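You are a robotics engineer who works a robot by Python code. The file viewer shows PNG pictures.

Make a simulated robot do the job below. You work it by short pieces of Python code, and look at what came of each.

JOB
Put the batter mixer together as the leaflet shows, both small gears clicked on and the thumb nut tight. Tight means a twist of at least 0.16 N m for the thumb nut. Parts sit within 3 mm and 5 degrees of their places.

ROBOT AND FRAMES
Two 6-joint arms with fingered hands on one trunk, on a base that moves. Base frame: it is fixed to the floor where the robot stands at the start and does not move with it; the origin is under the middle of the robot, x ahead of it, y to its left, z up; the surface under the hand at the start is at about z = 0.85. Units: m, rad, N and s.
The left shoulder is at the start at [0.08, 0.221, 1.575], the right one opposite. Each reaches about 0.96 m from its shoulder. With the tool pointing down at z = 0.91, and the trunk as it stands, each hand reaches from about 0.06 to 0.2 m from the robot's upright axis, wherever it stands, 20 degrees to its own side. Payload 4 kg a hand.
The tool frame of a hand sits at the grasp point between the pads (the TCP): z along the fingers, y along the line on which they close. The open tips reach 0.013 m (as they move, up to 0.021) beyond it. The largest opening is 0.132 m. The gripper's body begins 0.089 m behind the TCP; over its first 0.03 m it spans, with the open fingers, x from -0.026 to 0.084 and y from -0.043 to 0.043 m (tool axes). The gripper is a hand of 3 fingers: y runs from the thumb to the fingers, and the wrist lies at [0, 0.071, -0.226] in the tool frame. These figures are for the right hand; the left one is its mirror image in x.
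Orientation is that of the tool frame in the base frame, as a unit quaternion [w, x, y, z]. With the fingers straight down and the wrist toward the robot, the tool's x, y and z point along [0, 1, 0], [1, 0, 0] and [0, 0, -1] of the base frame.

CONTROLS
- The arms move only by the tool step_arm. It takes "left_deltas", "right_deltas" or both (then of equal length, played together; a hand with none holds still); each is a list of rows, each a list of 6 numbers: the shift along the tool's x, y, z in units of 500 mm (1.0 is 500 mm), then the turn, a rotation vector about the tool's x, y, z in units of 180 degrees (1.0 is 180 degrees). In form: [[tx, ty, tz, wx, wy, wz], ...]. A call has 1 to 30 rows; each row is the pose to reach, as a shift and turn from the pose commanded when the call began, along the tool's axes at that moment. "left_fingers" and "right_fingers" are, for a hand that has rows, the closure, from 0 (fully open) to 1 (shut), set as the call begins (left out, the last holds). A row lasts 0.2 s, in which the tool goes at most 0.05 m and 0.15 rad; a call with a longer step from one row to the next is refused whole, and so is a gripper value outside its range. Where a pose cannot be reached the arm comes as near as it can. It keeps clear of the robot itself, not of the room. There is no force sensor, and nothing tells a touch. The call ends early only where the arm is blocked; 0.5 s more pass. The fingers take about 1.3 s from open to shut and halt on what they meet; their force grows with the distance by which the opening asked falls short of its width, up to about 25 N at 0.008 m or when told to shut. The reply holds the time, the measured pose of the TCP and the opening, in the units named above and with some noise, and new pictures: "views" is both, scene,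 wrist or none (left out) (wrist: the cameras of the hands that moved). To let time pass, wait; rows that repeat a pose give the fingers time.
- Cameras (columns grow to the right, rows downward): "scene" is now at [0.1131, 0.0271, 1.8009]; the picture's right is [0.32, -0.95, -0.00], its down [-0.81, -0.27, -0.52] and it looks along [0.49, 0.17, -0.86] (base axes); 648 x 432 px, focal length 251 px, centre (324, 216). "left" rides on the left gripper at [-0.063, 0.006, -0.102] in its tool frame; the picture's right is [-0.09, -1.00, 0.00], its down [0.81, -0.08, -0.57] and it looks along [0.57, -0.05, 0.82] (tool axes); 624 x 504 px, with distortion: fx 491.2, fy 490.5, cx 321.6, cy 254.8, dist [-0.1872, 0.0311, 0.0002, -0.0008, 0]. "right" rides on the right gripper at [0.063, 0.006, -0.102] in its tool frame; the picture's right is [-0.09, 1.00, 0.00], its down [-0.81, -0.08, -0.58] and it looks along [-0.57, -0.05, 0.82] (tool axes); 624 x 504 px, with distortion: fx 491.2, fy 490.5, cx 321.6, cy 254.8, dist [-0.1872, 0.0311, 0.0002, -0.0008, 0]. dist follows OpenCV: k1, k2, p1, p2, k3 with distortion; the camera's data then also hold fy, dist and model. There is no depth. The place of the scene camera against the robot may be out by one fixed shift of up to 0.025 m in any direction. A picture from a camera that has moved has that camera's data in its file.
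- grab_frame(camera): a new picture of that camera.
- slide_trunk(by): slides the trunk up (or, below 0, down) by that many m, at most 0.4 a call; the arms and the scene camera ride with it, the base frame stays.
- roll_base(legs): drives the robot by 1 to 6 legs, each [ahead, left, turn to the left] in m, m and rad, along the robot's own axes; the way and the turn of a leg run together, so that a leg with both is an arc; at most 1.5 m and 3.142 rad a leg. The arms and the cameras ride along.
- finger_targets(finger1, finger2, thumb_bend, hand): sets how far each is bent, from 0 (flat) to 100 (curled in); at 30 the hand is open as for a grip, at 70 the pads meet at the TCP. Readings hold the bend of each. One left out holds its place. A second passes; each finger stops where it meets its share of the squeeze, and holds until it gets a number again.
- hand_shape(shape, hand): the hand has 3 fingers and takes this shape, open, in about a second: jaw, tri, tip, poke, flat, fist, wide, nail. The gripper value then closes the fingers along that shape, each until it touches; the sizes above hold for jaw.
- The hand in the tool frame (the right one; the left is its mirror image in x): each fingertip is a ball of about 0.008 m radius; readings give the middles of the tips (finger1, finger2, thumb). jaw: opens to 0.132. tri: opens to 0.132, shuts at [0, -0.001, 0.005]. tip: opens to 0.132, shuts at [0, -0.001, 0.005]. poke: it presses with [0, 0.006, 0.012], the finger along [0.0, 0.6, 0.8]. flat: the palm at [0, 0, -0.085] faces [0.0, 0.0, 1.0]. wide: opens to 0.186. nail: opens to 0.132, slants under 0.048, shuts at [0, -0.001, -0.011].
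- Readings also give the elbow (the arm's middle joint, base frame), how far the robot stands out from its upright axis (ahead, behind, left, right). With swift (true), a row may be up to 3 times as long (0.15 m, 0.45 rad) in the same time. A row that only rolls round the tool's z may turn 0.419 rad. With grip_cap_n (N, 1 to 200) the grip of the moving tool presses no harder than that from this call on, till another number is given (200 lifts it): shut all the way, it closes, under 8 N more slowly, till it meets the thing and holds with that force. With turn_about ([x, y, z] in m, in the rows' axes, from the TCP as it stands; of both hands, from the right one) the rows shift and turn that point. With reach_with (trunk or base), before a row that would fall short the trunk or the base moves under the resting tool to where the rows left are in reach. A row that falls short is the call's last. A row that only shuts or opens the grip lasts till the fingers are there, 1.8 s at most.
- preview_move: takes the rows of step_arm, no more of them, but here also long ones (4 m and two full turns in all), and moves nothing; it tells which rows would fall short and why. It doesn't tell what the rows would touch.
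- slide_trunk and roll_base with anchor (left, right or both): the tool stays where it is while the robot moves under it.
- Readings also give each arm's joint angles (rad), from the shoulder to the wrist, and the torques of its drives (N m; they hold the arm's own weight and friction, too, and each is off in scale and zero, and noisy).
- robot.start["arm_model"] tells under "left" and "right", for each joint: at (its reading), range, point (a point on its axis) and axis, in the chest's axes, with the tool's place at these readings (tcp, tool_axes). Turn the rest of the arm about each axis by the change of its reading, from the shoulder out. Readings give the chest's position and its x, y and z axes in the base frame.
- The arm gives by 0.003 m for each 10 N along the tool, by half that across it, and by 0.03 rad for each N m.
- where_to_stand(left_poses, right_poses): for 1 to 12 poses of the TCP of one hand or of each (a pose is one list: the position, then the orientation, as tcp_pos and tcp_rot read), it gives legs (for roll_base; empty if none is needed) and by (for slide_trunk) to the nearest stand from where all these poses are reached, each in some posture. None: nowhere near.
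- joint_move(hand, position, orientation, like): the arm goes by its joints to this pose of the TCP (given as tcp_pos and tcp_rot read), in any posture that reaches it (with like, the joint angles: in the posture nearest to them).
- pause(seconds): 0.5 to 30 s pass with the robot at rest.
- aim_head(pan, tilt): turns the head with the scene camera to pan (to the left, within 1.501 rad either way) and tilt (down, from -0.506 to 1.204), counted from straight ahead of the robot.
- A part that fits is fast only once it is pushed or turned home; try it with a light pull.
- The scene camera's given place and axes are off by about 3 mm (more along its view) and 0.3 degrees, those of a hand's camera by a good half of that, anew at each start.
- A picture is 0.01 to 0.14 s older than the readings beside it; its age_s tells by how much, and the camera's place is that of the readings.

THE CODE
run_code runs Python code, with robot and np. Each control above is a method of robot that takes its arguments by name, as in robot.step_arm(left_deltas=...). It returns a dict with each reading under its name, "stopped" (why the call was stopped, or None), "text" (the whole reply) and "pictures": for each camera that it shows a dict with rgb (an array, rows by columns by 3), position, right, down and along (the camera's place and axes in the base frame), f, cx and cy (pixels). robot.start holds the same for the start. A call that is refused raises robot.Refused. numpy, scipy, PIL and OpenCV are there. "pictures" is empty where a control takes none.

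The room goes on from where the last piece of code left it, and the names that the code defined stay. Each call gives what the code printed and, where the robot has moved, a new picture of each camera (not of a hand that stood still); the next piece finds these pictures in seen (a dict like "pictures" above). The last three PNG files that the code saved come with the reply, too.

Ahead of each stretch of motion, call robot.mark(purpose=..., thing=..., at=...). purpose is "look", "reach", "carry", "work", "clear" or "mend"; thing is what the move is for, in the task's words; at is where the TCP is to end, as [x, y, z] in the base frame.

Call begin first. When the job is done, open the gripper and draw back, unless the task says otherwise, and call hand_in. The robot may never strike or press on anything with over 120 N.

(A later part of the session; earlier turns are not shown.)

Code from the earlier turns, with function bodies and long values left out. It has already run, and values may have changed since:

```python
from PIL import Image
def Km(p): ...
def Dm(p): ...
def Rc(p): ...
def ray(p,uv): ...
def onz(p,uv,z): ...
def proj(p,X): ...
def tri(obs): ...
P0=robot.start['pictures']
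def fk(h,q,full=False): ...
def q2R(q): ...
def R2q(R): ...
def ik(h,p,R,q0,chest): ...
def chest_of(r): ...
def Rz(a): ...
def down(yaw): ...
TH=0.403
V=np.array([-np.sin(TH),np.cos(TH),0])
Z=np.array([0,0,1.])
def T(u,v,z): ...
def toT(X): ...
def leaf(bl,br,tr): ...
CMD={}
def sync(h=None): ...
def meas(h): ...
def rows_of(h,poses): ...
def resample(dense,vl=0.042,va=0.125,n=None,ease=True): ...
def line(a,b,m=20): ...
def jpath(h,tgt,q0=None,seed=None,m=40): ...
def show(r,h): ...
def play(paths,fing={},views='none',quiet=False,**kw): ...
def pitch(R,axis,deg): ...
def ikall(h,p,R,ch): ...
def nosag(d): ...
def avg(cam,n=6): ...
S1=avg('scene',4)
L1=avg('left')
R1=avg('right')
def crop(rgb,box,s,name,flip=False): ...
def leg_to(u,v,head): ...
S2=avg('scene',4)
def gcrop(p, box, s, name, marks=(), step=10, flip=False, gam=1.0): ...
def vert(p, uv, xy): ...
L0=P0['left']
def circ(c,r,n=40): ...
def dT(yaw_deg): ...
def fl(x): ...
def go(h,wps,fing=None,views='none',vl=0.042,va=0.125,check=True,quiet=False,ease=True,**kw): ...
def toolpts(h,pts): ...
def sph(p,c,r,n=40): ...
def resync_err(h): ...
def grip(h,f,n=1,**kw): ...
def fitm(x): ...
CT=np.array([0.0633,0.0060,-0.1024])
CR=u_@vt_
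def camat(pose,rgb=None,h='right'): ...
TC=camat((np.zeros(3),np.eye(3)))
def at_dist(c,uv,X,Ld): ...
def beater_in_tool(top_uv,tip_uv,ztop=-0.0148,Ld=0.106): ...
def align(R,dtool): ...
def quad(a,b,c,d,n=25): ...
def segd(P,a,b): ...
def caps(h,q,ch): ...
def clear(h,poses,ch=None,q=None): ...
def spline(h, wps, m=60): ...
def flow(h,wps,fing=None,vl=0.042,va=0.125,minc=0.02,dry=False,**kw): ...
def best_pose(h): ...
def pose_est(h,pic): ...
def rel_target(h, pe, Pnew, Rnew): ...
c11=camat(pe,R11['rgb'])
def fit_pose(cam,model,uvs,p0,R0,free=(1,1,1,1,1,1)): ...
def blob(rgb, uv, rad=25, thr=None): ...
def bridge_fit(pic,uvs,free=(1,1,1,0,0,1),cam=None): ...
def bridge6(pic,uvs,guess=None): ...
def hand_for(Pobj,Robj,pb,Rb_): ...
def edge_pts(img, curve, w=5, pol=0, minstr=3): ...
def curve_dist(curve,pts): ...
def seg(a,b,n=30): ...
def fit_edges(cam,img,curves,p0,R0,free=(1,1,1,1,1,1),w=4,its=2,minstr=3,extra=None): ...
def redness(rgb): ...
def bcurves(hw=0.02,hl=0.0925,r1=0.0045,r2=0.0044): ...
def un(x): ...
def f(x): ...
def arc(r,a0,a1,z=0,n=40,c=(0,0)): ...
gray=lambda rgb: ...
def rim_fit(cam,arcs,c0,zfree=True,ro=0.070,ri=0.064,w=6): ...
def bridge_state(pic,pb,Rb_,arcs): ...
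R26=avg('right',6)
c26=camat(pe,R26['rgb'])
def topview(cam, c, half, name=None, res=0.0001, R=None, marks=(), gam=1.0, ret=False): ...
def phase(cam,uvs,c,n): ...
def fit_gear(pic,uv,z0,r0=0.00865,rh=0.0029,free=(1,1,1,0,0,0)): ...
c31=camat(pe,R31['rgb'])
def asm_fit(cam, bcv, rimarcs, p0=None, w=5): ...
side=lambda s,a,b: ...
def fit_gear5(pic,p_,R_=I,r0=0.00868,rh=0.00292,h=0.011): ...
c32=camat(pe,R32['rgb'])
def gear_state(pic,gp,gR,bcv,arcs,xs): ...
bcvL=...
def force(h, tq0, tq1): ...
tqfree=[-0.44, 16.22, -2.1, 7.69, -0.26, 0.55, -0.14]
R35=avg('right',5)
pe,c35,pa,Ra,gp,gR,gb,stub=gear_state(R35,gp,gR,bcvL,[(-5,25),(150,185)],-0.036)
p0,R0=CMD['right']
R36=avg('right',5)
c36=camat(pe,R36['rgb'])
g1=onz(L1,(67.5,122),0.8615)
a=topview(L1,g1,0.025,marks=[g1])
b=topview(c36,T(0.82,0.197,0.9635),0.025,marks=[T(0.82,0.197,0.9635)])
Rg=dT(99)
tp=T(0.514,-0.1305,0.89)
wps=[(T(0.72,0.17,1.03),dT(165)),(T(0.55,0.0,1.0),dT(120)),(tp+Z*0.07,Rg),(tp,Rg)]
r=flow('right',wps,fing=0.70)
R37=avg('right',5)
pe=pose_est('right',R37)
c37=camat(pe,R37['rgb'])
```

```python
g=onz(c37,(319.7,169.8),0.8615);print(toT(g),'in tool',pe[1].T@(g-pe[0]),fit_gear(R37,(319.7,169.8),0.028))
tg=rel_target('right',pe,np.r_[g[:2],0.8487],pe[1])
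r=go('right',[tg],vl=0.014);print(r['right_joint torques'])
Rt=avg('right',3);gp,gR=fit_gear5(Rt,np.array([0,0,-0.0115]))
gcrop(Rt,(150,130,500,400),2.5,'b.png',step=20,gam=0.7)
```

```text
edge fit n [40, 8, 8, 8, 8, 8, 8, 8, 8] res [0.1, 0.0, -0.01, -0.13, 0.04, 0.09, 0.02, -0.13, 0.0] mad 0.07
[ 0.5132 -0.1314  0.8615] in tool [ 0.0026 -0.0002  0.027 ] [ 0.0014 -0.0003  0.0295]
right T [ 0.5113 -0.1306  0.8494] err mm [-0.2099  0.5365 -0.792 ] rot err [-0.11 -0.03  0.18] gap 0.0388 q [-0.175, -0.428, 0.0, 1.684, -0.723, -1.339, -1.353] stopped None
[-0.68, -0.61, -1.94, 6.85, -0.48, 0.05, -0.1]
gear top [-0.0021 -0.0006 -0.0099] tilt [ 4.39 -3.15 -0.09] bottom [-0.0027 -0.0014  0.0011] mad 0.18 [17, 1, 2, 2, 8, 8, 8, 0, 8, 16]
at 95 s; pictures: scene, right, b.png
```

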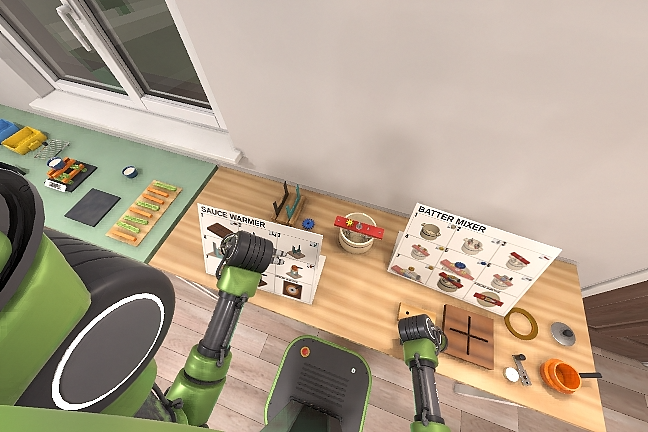

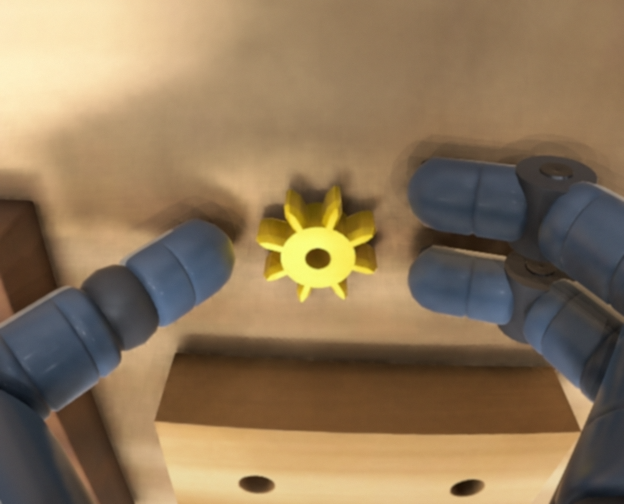

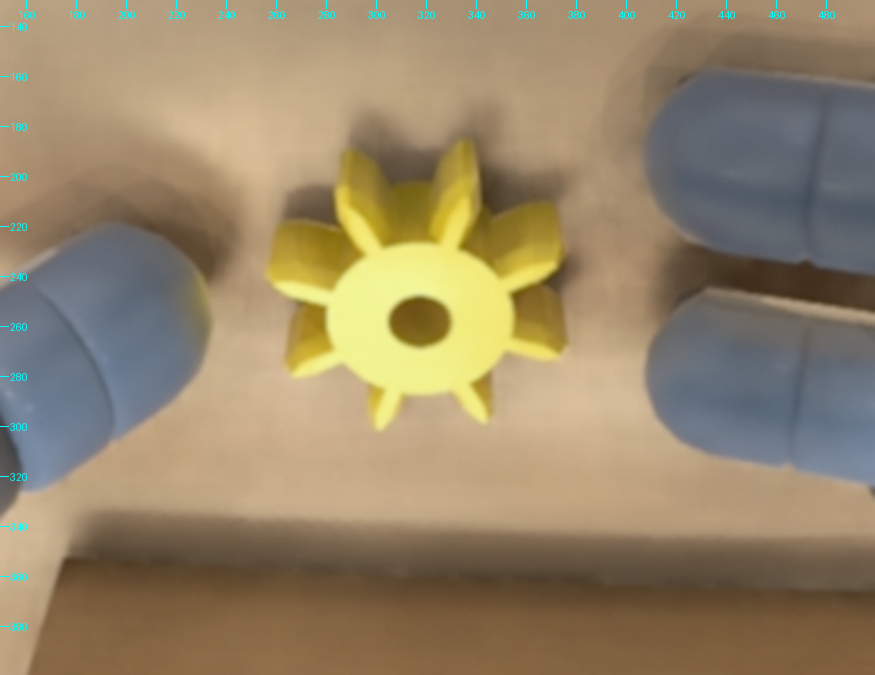

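```python
gp,gR=fit_gear5(Rt,onz(TC,(317.3,258),-0.0097))
p0,R0=CMD['right']
r=play({'right':[(p0+R0@np.array([gp[0],gp[1]+0.0003,gp[2]+0.0125]),R0)]});print(r['right_joint torques'])
r=grip('right',1.0,n=8,grip_cap_n=5);print(r['right_fingertips'],r['right_bend'],r['right_joint torques'])
R38=avg('right',3);gp,gR=fit_gear5(R38,np.array([0,0,-0.0115]))
gcrop(R38,(200,140,440,350),4,'b.png',step=20,gam=0.7)
if 0.018<r['right_finger_gap']<0.023:
    robot.mark(purpose='carry',thing='second small gear',at=fl(T(0.82,0.125,0.952)))
    p0,R0=CMD['right']
    r=play({'right':[(p0+Z*z,R0) for z in (0.003,0.008,0.016,0.024,0.034)]});print(r['right_fingertips'],r['right_bend'])
    R39=avg('right',3);gp,gR=fit_gear5(R39,gp)
```

```text
gear top [-0.0025 -0.001  -0.0097] tilt [ 0.05  0.28 -0.  ] bottom [-0.0025 -0.001   0.0013] mad 0.06 [40, 8, 8, 8, 8, 8, 8, 8, 8, 16]
right T [ 0.5137 -0.1314  0.8487] err mm [-0.3487  0.0089  1.2707] rot err [-0.11 -0.03  0.07] gap 0.0389 q [-0.171, -0.421, 0.0, 1.674, -0.724, -1.337, -1.351] stopped None
[-1.24, 0.68, -1.98, 6.0, -0.24, 0.29, -0.05]
right T [ 0.5145 -0.1319  0.8484] err mm [ 0.4008 -0.5281  0.9707] rot err [-0.   -0.    0.07] gap 0.0201 q [-0.171, -0.421, 0.0, 1.672, -0.724, -1.335, -1.353] stopped None
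[[0.0122, 0.0164, -0.0109], [-0.0118, 0.0167, -0.0113], [0.0001, -0.0205, -0.0126]] [71.0, 70.0, 48.0] [-1.12, -0.67, -1.81, 5.88, -0.15, -0.02, -0.18]
gear top [-0.     -0.0004 -0.0115] tilt [-0.17  0.24  0.  ] bottom [ 0.     -0.0003 -0.0005] mad 0.04 [40, 8, 8, 8, 8, 8, 8, 8, 8, 16]
right T [ 0.5144 -0.129   0.8805] err mm [ 0.3558  2.4263 -0.9293] rot err [-0.   -0.    0.18] gap 0.0198 q [-0.173, -0.452, 0.0, 1.798, -0.71, -1.407, -1.414] stopped None
[[0.0122, 0.0164, -0.0109], [-0.0118, 0.0167, -0.0113], [-0.0002, -0.0195, -0.0115]] [71.0, 70.0, 48.0]
gear top [-0.0002 -0.0004 -0.0112] tilt [-0.42 -0.17  0.  ] bottom [-0.0002 -0.0003 -0.0002] mad 0.08 [40, 8, 8, 8, 8, 8, 8, 8, 8, 16]
at 100 s; pictures: scene, right, b.png
```

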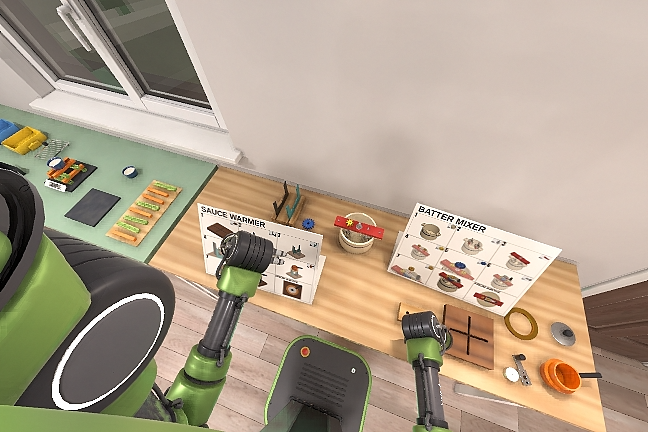

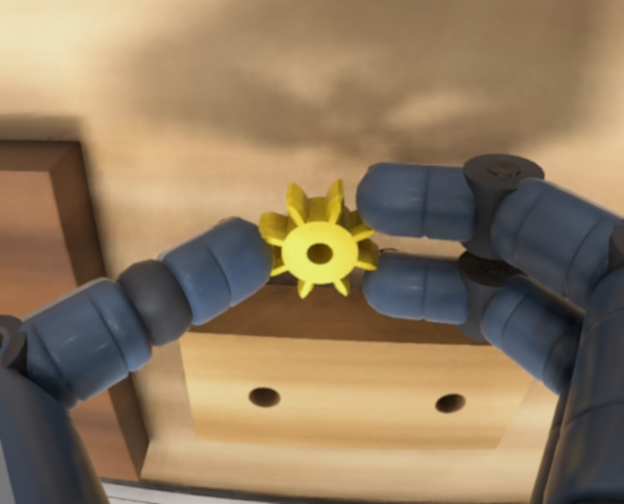

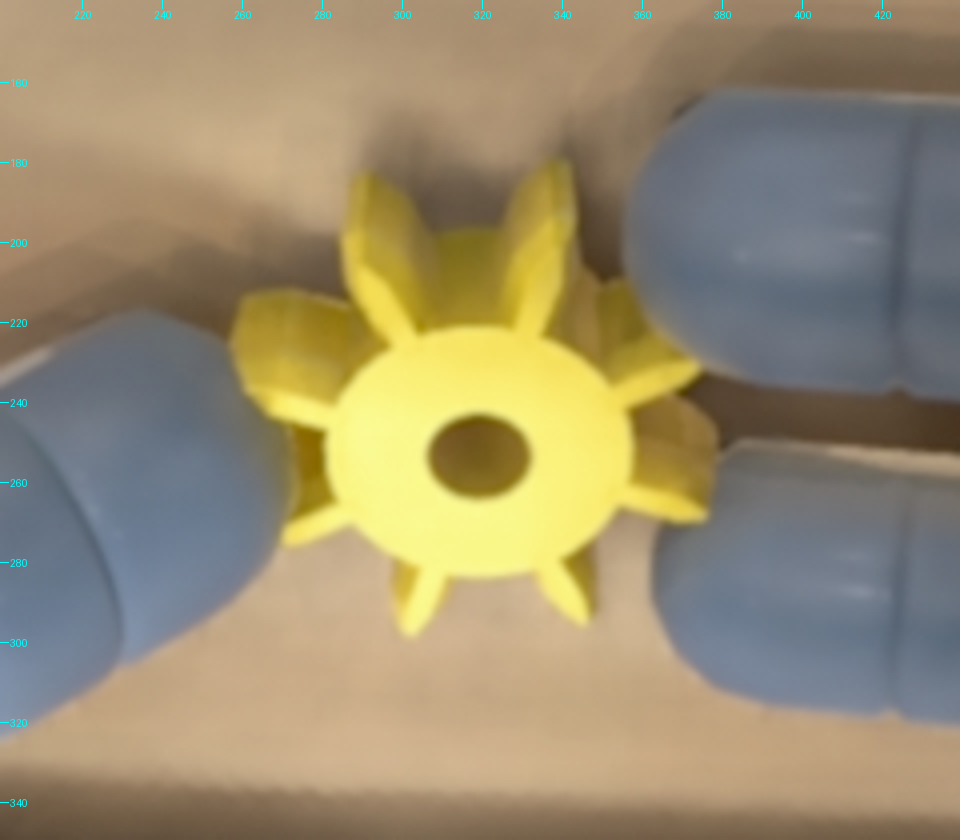

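```python
gb=gp+gR[:,2]*0.011
Rw=dT(180-0.55)
tp,Rn=hand_for(T(0.8198,0.1248,0.9640)+Z*0.006,Rw,gb,gR)
tp=tp+T(0.0005,-0.001,0.001)
wps=[(T(0.53,-0.09,0.97),dT(115)),(T(0.63,0.11,1.0),dT(165)),(tp+T(-0.03,0.005,0.04),Rn),(tp+Z*0.025,Rn),(tp,Rn)]
P=flow('right',wps,vl=0.035,dry=True)
r=flow('right',wps,vl=0.035,minc=0.015)
R40=avg('right',5)
gcrop(R40,(180,0,460,480),2.6,'a.png',step=20,gam=0.8)
```

```text
clearance {'sauce': (0.103, 'wrist', 11), 'mixer': (0.027, 'cam', 14)} ik err 0.0 q end [-0.46  0.31  0.    1.27 -0.37 -0.97 -2.56]
[ 0.5176 -0.1229  0.8954]
[ 0.5284 -0.1012  0.9176]
[ 0.5419 -0.0779  0.9341]
[ 0.5576 -0.0541  0.9473]
[ 0.5754 -0.0303  0.9584]
[ 0.5954 -0.0065  0.968 ]
[0.6177 0.0169 0.9763]
[0.6418 0.0392 0.9832]
[0.6676 0.0599 0.9889]
[0.6951 0.0787 0.9932]
[0.7241 0.0953 0.9961]
[0.7547 0.1091 0.9969]
[0.7865 0.1193 0.9945]
[0.8165 0.1237 0.9817]
[0.82   0.1236 0.9708]
clearance {'sauce': (0.103, 'wrist', 11), 'mixer': (0.027, 'cam', 14)} ik err 0.0 q end [-0.46  0.31  0.    1.27 -0.37 -0.97 -2.56]
right T [0.8197 0.1256 0.9713] err mm [-0.2999  1.9981  0.5055] rot err [-0.1  -0.31 -0.11] gap 0.0197 q [-0.471, 0.297, 0.0, 1.297, -0.379, -0.981, -2.548] stopped None
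at 103 s; pictures: scene, right, a.png
```

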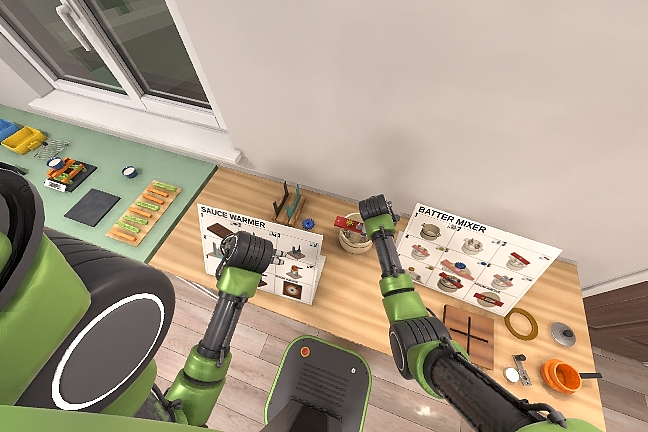

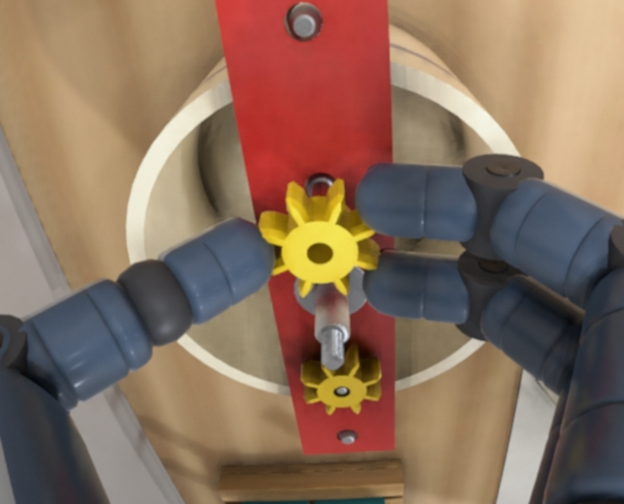

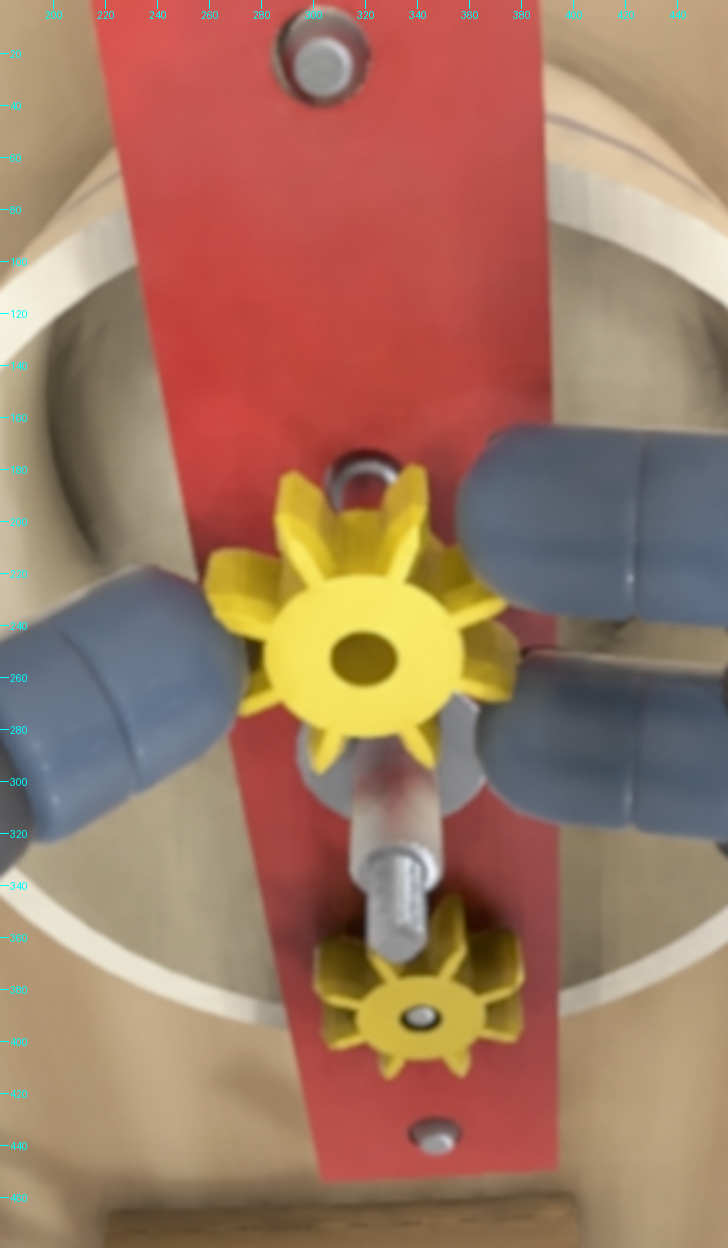

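```python
bcvR=[side(-1,0.082,0.035),side(1,0.082,0.048),side(-1,-0.005,-0.09),side(1,-0.02,-0.09),seg((-0.0929,-0.017,0),(-0.0929,0.017,0),15),circ((0.080,0,0),0.0043)]
arcsR=[(-65,-5),(40,68),(115,135),(225,250)]
pe,c40,pa,Ra,gp,gR,gb,stub=gear_state(R40,gp,gR,bcvR,arcsR,0.036)
gcrop(R40,(295,160,345,210),12,'a.png',[proj(c40,pa+circ((0.036,0,0),0.0045)@Ra.T),proj(c40,pa+circ((0.036,0,-0.0012),0.0038)@Ra.T)],step=5,gam=0.7)
```

```text
asm [0.8203 0.1612 0.9516] yaw -0.5 n [30, 30, 30, 30, 15, 27, 39, 38, 37, 40, 40, 40, 34, 40] res [0.04, 0.06, 0.02, 0.18, -0.47, 0.16, 0.04, -0.48, 0.26, -0.08, 0.16, -0.17, 0.3, -0.17]
gear top [ 0.0001 -0.0003 -0.0116] tilt [-0.53  1.02  0.  ] bottom [ 0.0003 -0.0002 -0.0006] mad 0.05 [40, 8, 8, 8, 8, 8, 8, 8, 8, 16]
gear bottom - stub top mm [0.0028 0.3641 7.8998] axis [ 0.0009 -0.0255 -0.9997]
at 103 s; pictures: a.png
```

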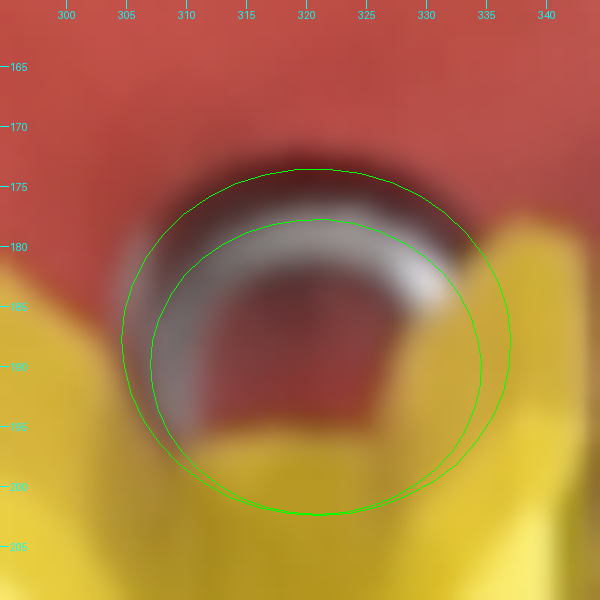

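```python
stub=stub-V*0.0002
tp,Rn=hand_for(stub+Z*0.003,Ra,gb,gR)
w1=rel_target('right',pe,tp,Rn)
robot.mark(purpose='work',thing='second small gear',at=fl(w1[0]-Z*0.017))
P=[(w1[0]-Z*z,w1[1]) for z in (-0.002,0,0.002,0.004,0.006,0.0085,0.011,0.014)]
r=play({'right':P});print(r['right_joint torques'],r['right_fingertips']);tqfree=r['right_joint torques']
R41=avg('right',4)
bcvR2=[side(-1,0.076,0.045),side(1,0.076,0.05),side(-1,-0.005,-0.09),side(1,-0.01,-0.09),seg((-0.0929,-0.017,0),(-0.0929,0.017,0),15)]
pe,c41,pa,Ra,gp,gR,gb,stub=gear_state(R41,gp,gR,bcvR2,arcsR,0.036)
gcrop(R41,(240,160,410,330),5,'a.png',step=10,gam=0.8)
```

```text
right T [0.8208 0.1246 0.9517] err mm [ 0.7962  1.5393 -0.2037] rot err [ 0.01 -0.24  0.39] gap 0.0196 q [-0.456, 0.295, 0.0, 1.241, -0.354, -0.906, -2.546] stopped None
[-0.07, 13.41, -1.98, 6.26, -0.36, 0.45, -0.18] [[0.0122, 0.0164, -0.0109], [-0.0118, 0.0167, -0.0113], [-0.0002, -0.0195, -0.0115]]
asm [0.8203 0.1614 0.9517] yaw -0.44 n [30, 27, 30, 30, 15, 34, 33, 40, 40, 40, 40, 30, 30] res [0.14, 0.06, 0.15, 0.15, -0.4, -0.06, -0.44, 0.22, -0.16, 0.17, -0.17, 0.38, 0.11]
gear top [ 0.0002 -0.0002 -0.0123] tilt [-0.94  0.53 -0.  ] bottom [ 0.0003 -0.     -0.0013] mad 0.07 [38, 8, 8, 8, 8, 8, 8, 8, 8, 16]
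gear bottom - stub top mm [  0.6465  -0.9548 -11.0037] axis [-0.0061  0.0106 -0.9999]
at 105 s; pictures: scene, right, a.png
```

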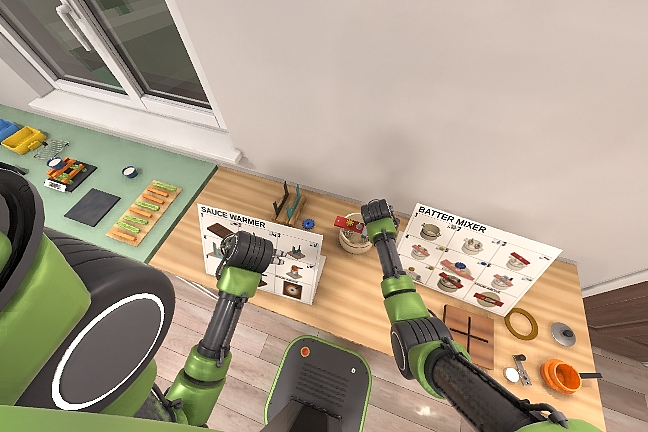

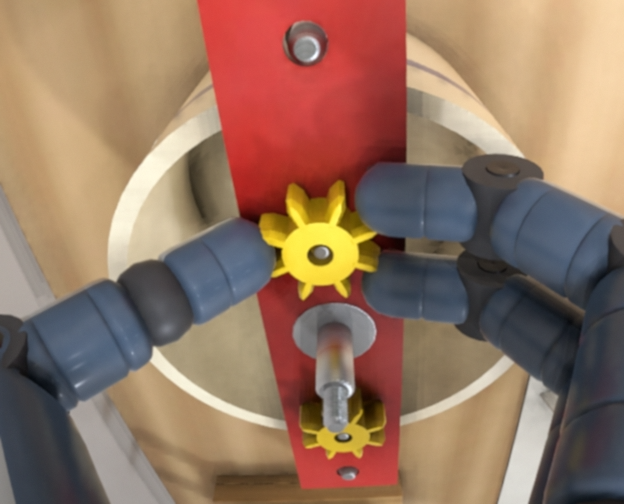

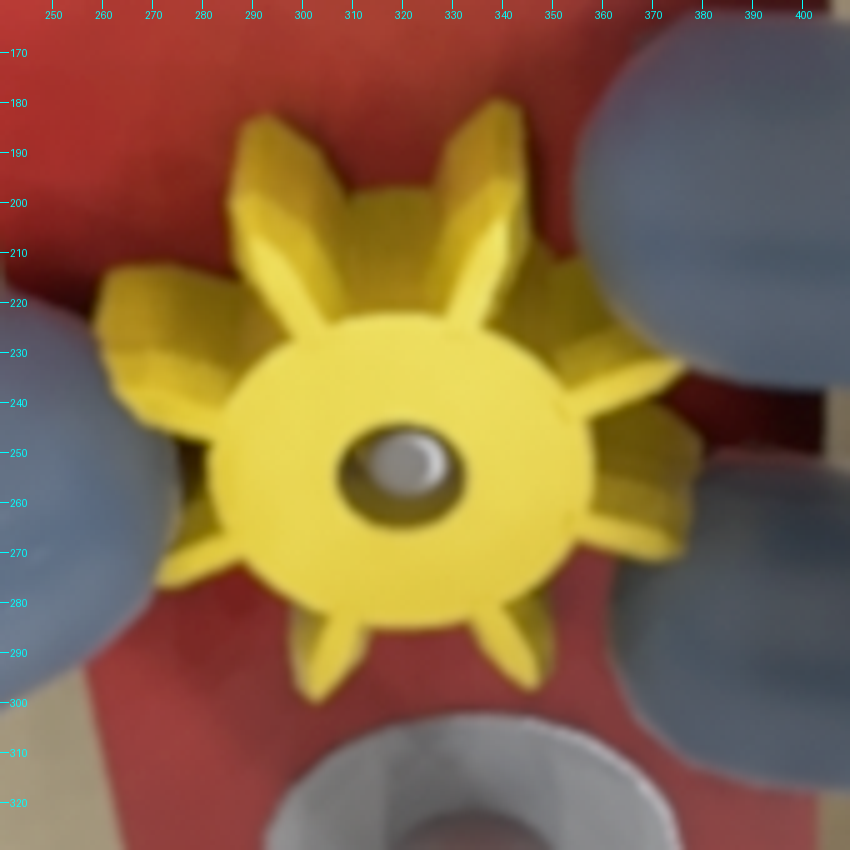

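```python
p0,R0=CMD['right'];p0=p0+T(-0.0005,0.0008,0)
r=play({'right':[(p0-Z*z,R0) for z in (0.0,0.001,0.002,0.003,0.004,0.004)]},{'right':1.0},grip_cap_n=10);print(r['right_joint torques'],force('right',tqfree,r['right_joint torques']))
R42=avg('right',4)
pe,c42,pa,Ra,gp,gR,gb,stub=gear_state(R42,gp+np.array([0,0,-0.0005]),gR,bcvR2,arcsR,0.036)
gcrop(R42,(270,210,370,300),6,'a.png',step=10,gam=0.8)
p0,R0=CMD['right']
r=play({'right':[(p0+Z*z,R0) for z in (0.002,0.0045,0.007)]});print(r['right_joint torques'],force('right',tqfree,r['right_joint torques']))
R43=avg('right',4)
pe,c43,pa,Ra,gp,gR,gb,stub=gear_state(R43,gp,gR,bcvR2,arcsR,0.036)
gcrop(R43,(270,210,370,300),6,'b.png',step=10,gam=0.8)
```

```text
right T [0.8203 0.1263 0.9496] err mm [0.7414 2.4978 1.6963] rot err [ 0.01 -0.24  0.39] gap 0.0196 q [-0.459, 0.297, 0.0, 1.23, -0.36, -0.899, -2.539] stopped None
[-0.68, 10.91, -1.58, 5.59, 0.03, 0.25, -0.23] [3.3 0.1 0.5]
asm [0.8199 0.1611 0.9522] yaw -0.45 n [30, 27, 30, 30, 15, 34, 36, 40, 40, 40, 40, 31, 32] res [0.11, 0.17, 0.28, 0.27, -0.37, -0.15, -0.53, 0.23, -0.14, 0.23, -0.12, 0.33, 0.14]
gear top [ 0.0003  0.0005 -0.0137] tilt [0.07 1.13 0.  ] bottom [ 0.0005  0.0005 -0.0027] mad 0.08 [38, 8, 8, 8, 8, 8, 8, 8, 8, 16]
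gear bottom - stub top mm [ -0.31     0.2213 -11.9989] axis [ 0.0117  0.001  -0.9999]
right T [0.8193 0.1258 0.9533] err mm [-0.2555  1.9444 -1.6037] rot err [-0.15 -0.27  0.39] gap 0.0191 q [-0.459, 0.291, 0.0, 1.255, -0.354, -0.916, -2.548] stopped None
[-0.61, 14.28, -1.91, 8.32, -0.09, 0.41, -0.23] [ 4.5  0.7 -7. ]
asm [0.8196 0.1621 0.9516] yaw -0.41 n [30, 29, 30, 30, 15, 36, 35, 40, 40, 40, 40, 34, 35] res [0.22, -0.05, 0.19, 0.2, -0.4, -0.06, -0.45, 0.19, -0.16, 0.21, -0.13, 0.43, 0.07]
gear top [ 0.0003  0.0004 -0.0126] tilt [-0.14  0.8   0.  ] bottom [ 0.0005  0.0004 -0.0016] mad 0.09 [38, 8, 8, 8, 8, 8, 8, 8, 8, 16]
gear bottom - stub top mm [-0.5607 -0.4012 -8.3187] axis [ 0.0065  0.0045 -1.    ]
at 108 s; pictures: scene, a.png, b.png
```

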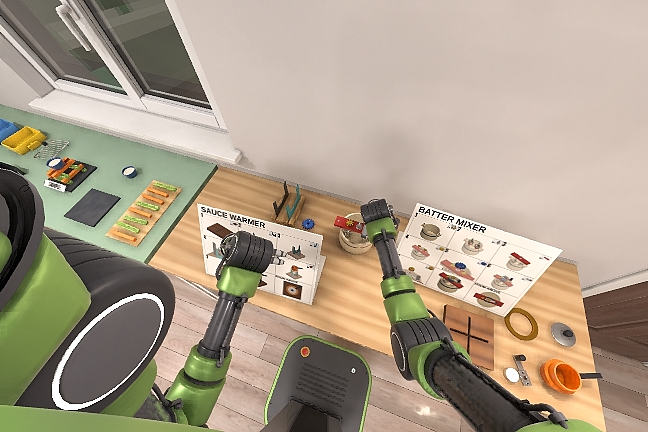

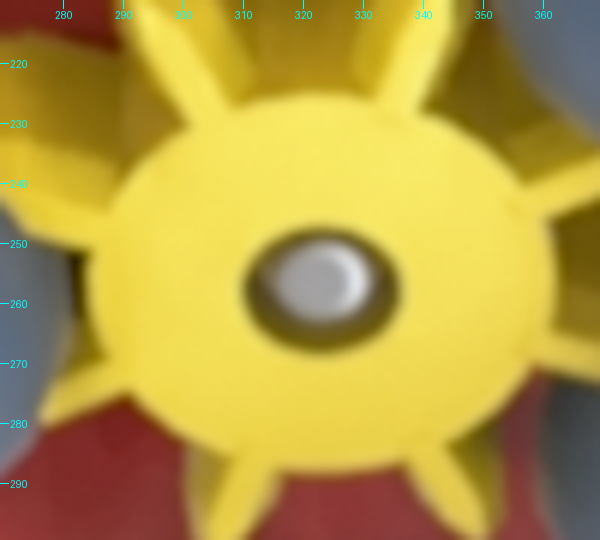

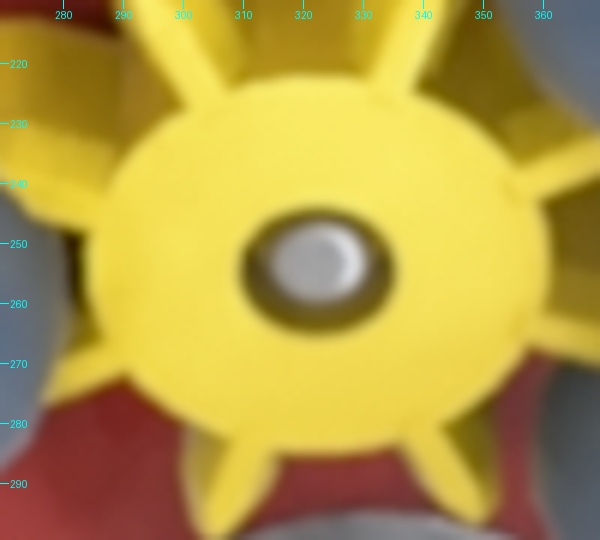

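```python
p0,R0=CMD['right']
r=play({'right':[(p0-Z*z,R0) for z in (0.003,0.006,0.008)]})
p0,R0=CMD['right']
robot.mark(purpose='clear',thing='second small gear',at=fl(p0+Z*0.06))
r=play({'right':[(p0+Z*z,R0) for z in (0.0015,0.003,0.004,0.008,0.02,0.038,0.052,0.058)]},{'right':0.72})
R44=avg('right',5);pe=pose_est('right',R44);c44=camat(pe,R44['rgb'])
gcrop(R36,(170,280,450,504),4,'a.png',step=20,gam=0.8)
gcrop(R26,(140,290,420,504),4,'b.png',step=20,gam=0.8)
Image.fromarray(topview(c44,T(0.82,0.161,0.9635),0.06,res=0.00012)).save('c.png')
```

```text
right T [0.8194 0.1246 0.9499] err mm [-0.0958  0.7892  2.9963] rot err [ 0.01 -0.24  0.39] gap 0.0191 q [-0.457, 0.295, 0.0, 1.234, -0.358, -0.899, -2.541] stopped None
right T [0.8188 0.1251 1.0039] err mm [-0.7532  1.2869 -1.0037] rot err [-0.15 -0.27  0.39] gap 0.0377 q [-0.457, 0.279, 0.0, 1.417, -0.321, -1.059, -2.609] stopped None
at 111 s; pictures: scene, right, a.png, b.png, c.png
```

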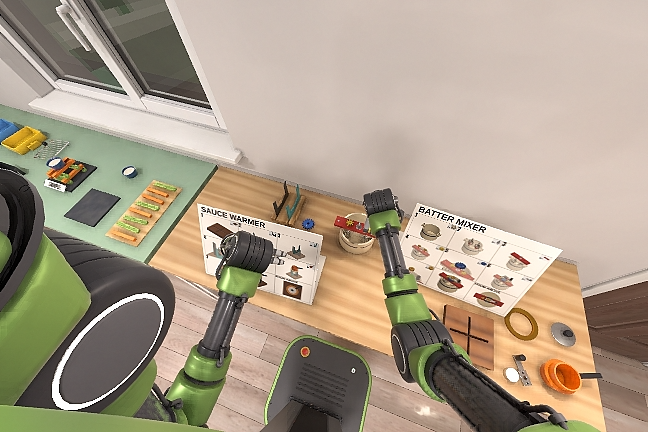

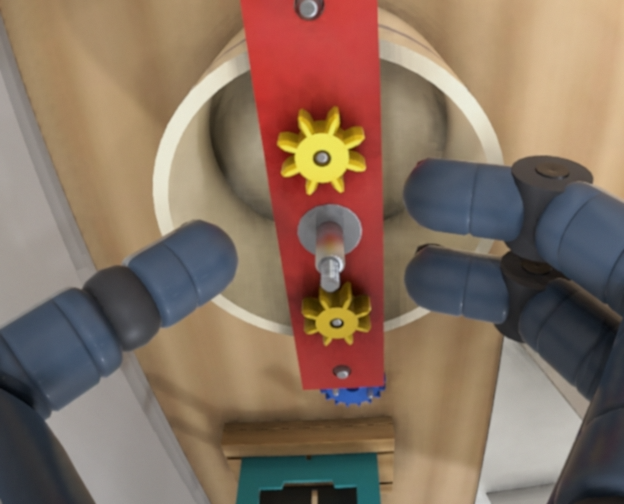

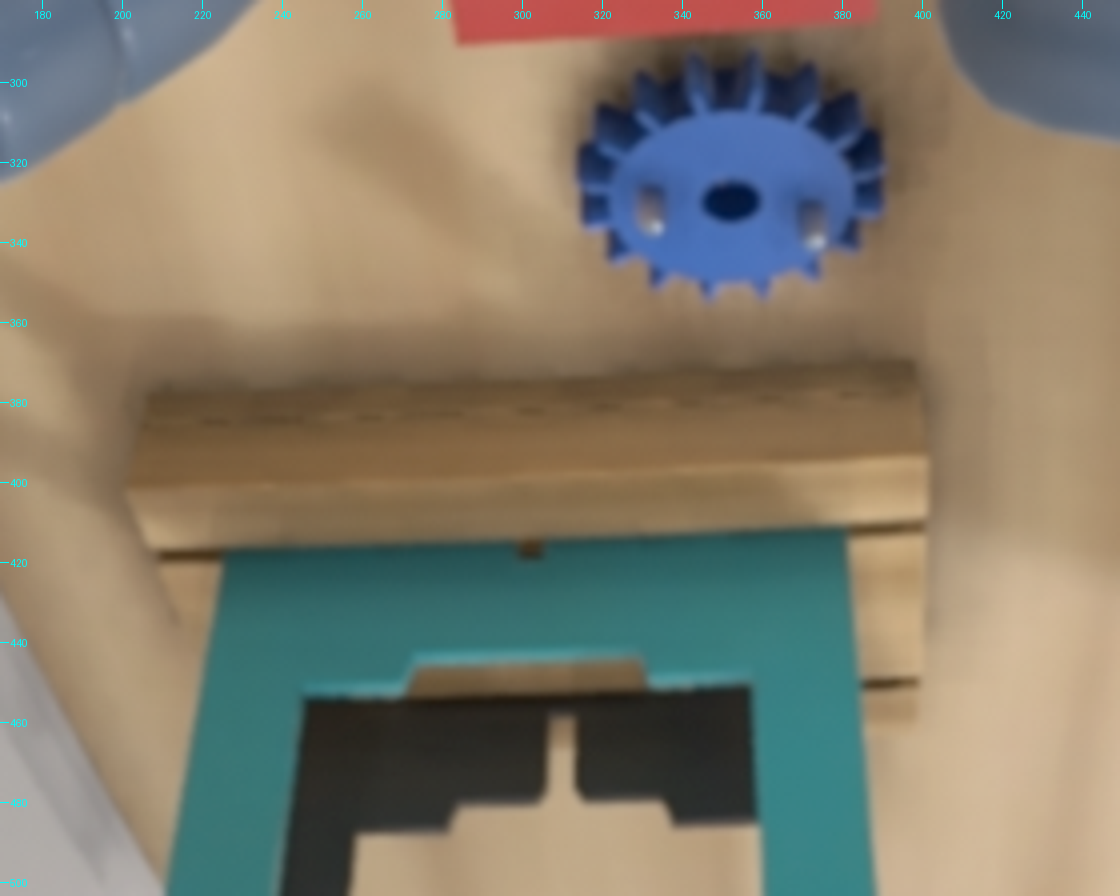

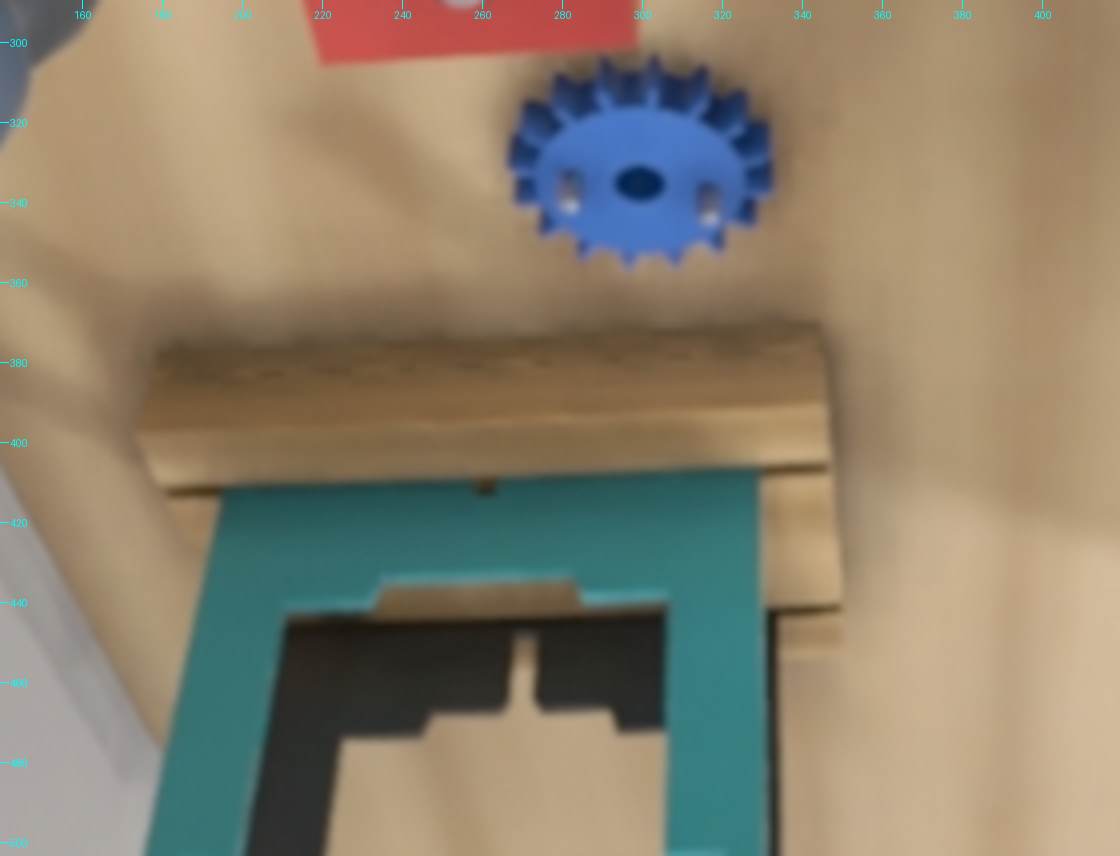

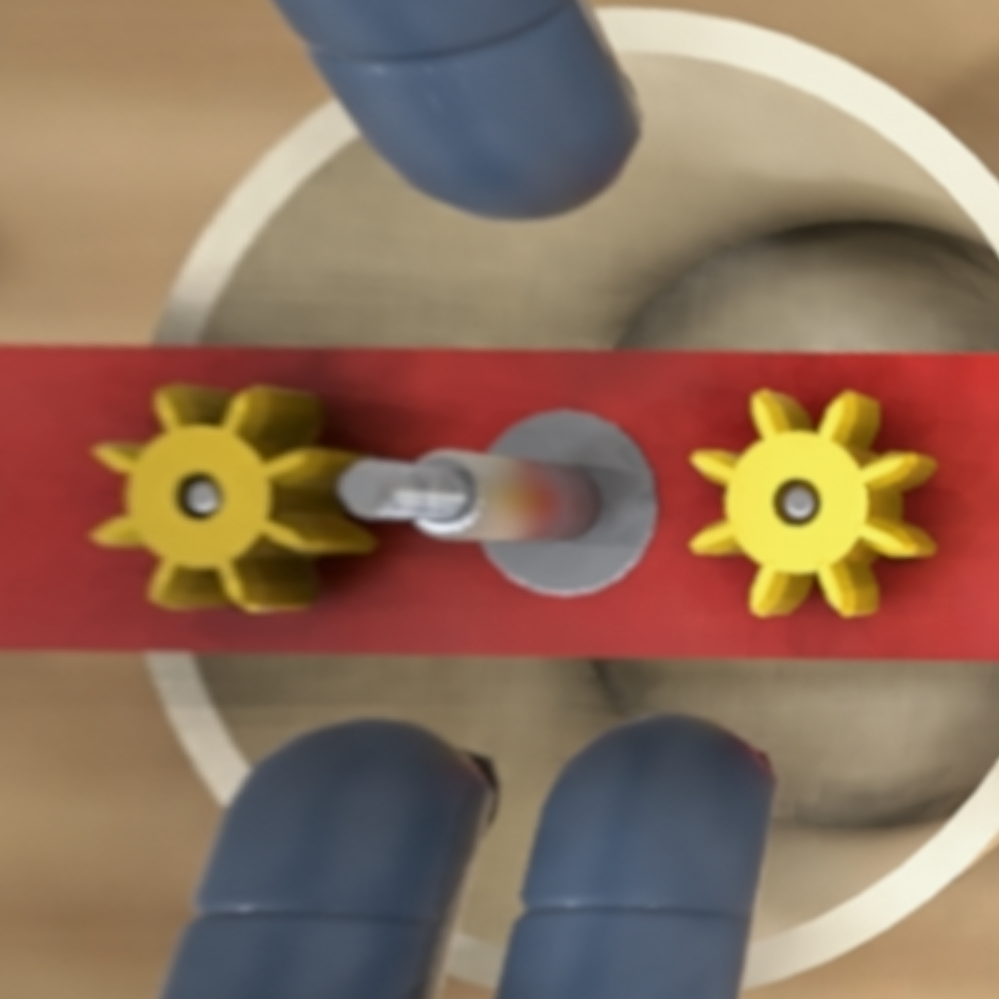

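```python
k1=onz(c36,(398,370),0.8505);k2=onz(c36,(206,378.5),0.8505);print('rack',toT(k1),toT(k2),'top',vert(c36,(401.5,393.3),k1))
zt=vert(c36,(401.5,393.3),k1)[0]
print('slot',toT(onz(c36,(381,411),zt)),toT(onz(c36,(225,416.5),zt)))
X,e=tri([(S1,(200.3,162.7)),(S2,(297.7,184.3))]);print('teal top far',toT(X),e)
X,e=tri([(c36,(352.3,329.7)),(c26,(299.3,335.2)),(c31,(346,342)),(c32,(358,355.5))]);print('blue hole',toT(X),e)
X1,e=tri([(c36,(333,336.3)),(c26,(281.8,341.3)),(c31,(326.5,349)),(c32,(337.3,362.5))]);print('pin1',toT(X1),e)
X2,e=tri([(c36,(373.5,339.7)),(c26,(316.8,344)),(c31,(367,352)),(c32,(380,366.5))]);print('pin2',toT(X2),e)
a=onz(c36,(333,336.3),0.8695);b=onz(c36,(373.5,339.7),0.8695);dd=toT(a-b);print('pin dir',np.degrees(np.arctan2(dd[1],dd[0])),np.linalg.norm(dd))
CTL=CT*np.array([-1,1,1]); Mx=np.diag([-1.,1,1]); CRL=Mx@CR@Mx
print(CRL); p_=np.array(robot.start['left_tcp_pos']);R_=q2R(robot.start['left_tcp_rot']);print(R_.T@(L0['position']-p_),R_.T@Rc(L0))
bg=T(0.819,0.3694,0.8615)
def chest_at(u,v,dz=0,head=TH): return (T(u,v,1.575+dz)+Rz(head)@np.array([0.005,0,0]),Rz(head))
for ub,vb in [(0.228,0.126),(0.30,0.126),(0.33,0.08),(0.33,0.0)]:
    ch=chest_at(ub,vb)
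    for yaw in (290,320,345,365):
        print((ub,vb),yaw,end=' ');clear('left',[(np.r_[bg[:2],0.864],dT(yaw))],ch,np.array([0,0.6,0,0.6,-0.5,-1.6,np.radians(yaw-360)]))
```

```text
rack [0.7875 0.426  0.8505] [0.9368 0.4245 0.8505] top (np.float64(0.8726), 0.0004)
slot [0.8024 0.4463 0.8726] [0.9226 0.4447 0.8726]
teal top far [0.9198 0.4643 0.9793] [array([-0.1,  0.1]), array([ 0.1, -0. ])]
blue hole [0.8191 0.3712 0.8589] [array([-0. ,  0.6]), array([-0. ,  0.2]), array([-0.1, -0.8]), array([ 0.2, -0.1])]
pin1 [0.8324 0.3703 0.8649] [array([-0.3,  0.8]), array([ 0.3, -0.2]), array([-0.1, -1. ]), array([0. , 0.4])]
pin2 [0.8055 0.3756 0.8654] [array([-0.3,  0.7]), array([0.1, 0. ]), array([-0.2, -0.9]), array([0.4, 0.1])]
pin dir -12.236796521210621 0.026819394321969062
[[-0.0914  0.8145  0.573 ]
 [-0.9958 -0.0746 -0.0528]
 [-0.0003 -0.5754  0.8179]]
[-0.0616  0.0044 -0.1019] [[-0.0928  0.8154  0.5714]
 [-0.9957 -0.0751 -0.0544]
 [-0.0014 -0.574   0.8189]]
(0.228, 0.126) 290 clearance {'sauce': (0.048, 'fore', 0), 'mixer': (0.227, 'wrist', 0)} ik err 0.0026 q end [-0.08  0.73  0.    0.21 -0.64 -1.33 -0.86]
(0.228, 0.126) 320 clearance {'sauce': (0.06, 'fore', 0), 'mixer': (0.25, 'wrist', 0)} ik err 0.0174 q end [-0.04  0.75  0.    0.21 -0.4  -1.49 -0.52]
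(0.228, 0.126) 345 clearance {'sauce': (0.065, 'fore', 0), 'mixer': (0.265, 'cam', 0)} ik err 0.0244 q end [ 0.01  0.76  0.    0.21 -0.17 -1.56 -0.22]
(0.228, 0.126) 365 clearance {'sauce': (0.067, 'fore', 0), 'mixer': (0.267, 'cam', 0)} ik err 0.0259 q end [ 0.05  0.76  0.    0.21  0.02 -1.58  0.03]
(0.3, 0.126) 290 clearance {'sauce': (-0.004, 'fore', 0), 'mixer': (0.227, 'wrist', 0)} ik err 0.0 q end [-0.09  0.31  0.    0.95 -0.62 -1.6  -1.04]
(0.3, 0.126) 320 clearance {'sauce': (0.021, 'fore', 0), 'mixer': (0.249, 'wrist', 0)} ik err 0.0 q end [-0.04  0.42  0.    0.77 -0.41 -1.77 -0.61]
(0.3, 0.126) 345 clearance {'sauce': (0.038, 'fore', 0), 'mixer': (0.267, 'cam', 0)} ik err 0.0 q end [ 0.01  0.49  0.    0.66 -0.18 -1.83 -0.26]
(0.3, 0.126) 365 clearance {'sauce': (0.042, 'fore', 0), 'mixer': (0.269, 'cam', 0)} ik err 0.0 q end [ 0.06  0.51  0.    0.63  0.02 -1.84  0.03]
(0.33, 0.08) 290 clearance {'sauce': (-0.012, 'fore', 0), 'mixer': (0.227, 'wrist', 0)} ik err 0.0 q end [ 0.01  0.2   0.    1.1  -0.65 -1.58 -1.14]
(0.33, 0.08) 320 clearance {'sauce': (0.008, 'fore', 0), 'mixer': (0.249, 'wrist', 0)} ik err 0.0 q end [ 0.05  0.31  0.    0.95 -0.46 -1.79 -0.73]
(0.33, 0.08) 345 clearance {'sauce': (0.021, 'fore', 0), 'mixer': (0.267, 'cam', 0)} ik err 0.0 q end [ 0.11  0.37  0.    0.86 -0.25 -1.89 -0.37]
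(0.33, 0.08) 365 clearance {'sauce': (0.026, 'fore', 0), 'mixer': (0.269, 'cam', 0)} ik err 0.0 q end [ 0.16  0.39  0.    0.83 -0.05 -1.91 -0.07]
(0.33, 0.0) 290 clearance {'sauce': (-0.01, 'fore', 0), 'mixer': (0.227, 'wrist', 0)} ik err 0.0 q end [ 0.19  0.23  0.    1.06 -0.69 -1.46 -1.27]
(0.33, 0.0) 320 clearance {'sauce': (0.013, 'fore', 0), 'mixer': (0.249, 'wrist', 0)} ik err 0.0 q end [ 0.22  0.35  0.    0.89 -0.54 -1.69 -0.86]
(0.33, 0.0) 345 clearance {'sauce': (0.031, 'fore', 0), 'mixer': (0.267, 'cam', 0)} ik err 0.0 q end [ 0.27  0.43  0.    0.76 -0.34 -1.81 -0.5 ]
(0.33, 0.0) 365 clearance {'sauce': (0.04, 'fore', 0), 'mixer': (0.269, 'cam', 0)} ik err 0.0 q end [ 0.31  0.47  0.    0.69 -0.15 -1.85 -0.22]
at 111 s; pictures: none, as the robot has not moved
```

```python
R0p=P0['right']
for nm,a_,b_ in [('hub hole',(471.3,391.7),(359,215.5)),('hole end',(457.7,401.3),(351.5,209.7)),('hole in',(485.7,381.7),(367,221.7)),('knob top',(543,381),(390.5,260)),('tealight',(449.7,368),(398.3,210))]:
    X,e=tri([(R0p,a_),(R1,b_)]);print(nm,toT(X),e,toT(onz(R0p,a_,0.8595)))
X,e=tri([(R1,(399.7,344)),(S1,(406.7,181.2))]);print('nut',toT(X),e,toT(onz(R1,(399.7,344),0.8615)))
X,e=tri([(R1,(291,287)),(S1,(444,228))]);print('pot rim',toT(X),e)
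a=topview(R0p,T(0.54,-0.45,0.8595),0.09,res=0.0002);b=topview(R1,T(0.54,-0.45,0.8595),0.09,res=0.0002)
Image.fromarray(np.hstack([a,b])).save('a.png')
```

```text
hub hole [ 0.5204 -0.4592  0.8575] [array([0.5, 0.4]), array([ 0.2, -0.4])] [ 0.5206 -0.4558  0.8595]
hole end [ 0.508  -0.4636  0.8586] [array([0.5, 0.5]), array([ 0.2, -0.5])] [ 0.5081 -0.4615  0.8595]
hole in [ 0.5333 -0.4541  0.857 ] [array([0.4, 0.4]), array([ 0.2, -0.3])] [ 0.5334 -0.4503  0.8595]
knob top [ 0.571  -0.4391  0.8839] [array([-0.1, -0.1]), array([-0. ,  0.1])] [ 0.5725 -0.4735  0.8595]
tealight [ 0.5158 -0.4178  0.8637] [array([0.5, 0.5]), array([ 0.2, -0.4])] [ 0.5149 -0.4221  0.8595]
nut [ 0.8485 -0.4787  0.8526] [array([ 2. , -1.3]), array([ 0.8, -0.3])] [ 0.8332 -0.4794  0.8615]
pot rim [ 0.5556 -0.5421  0.9073] [array([ 2.2, -1.2]), array([ 0.7, -0.1])]
at 111 s; pictures: a.png
```

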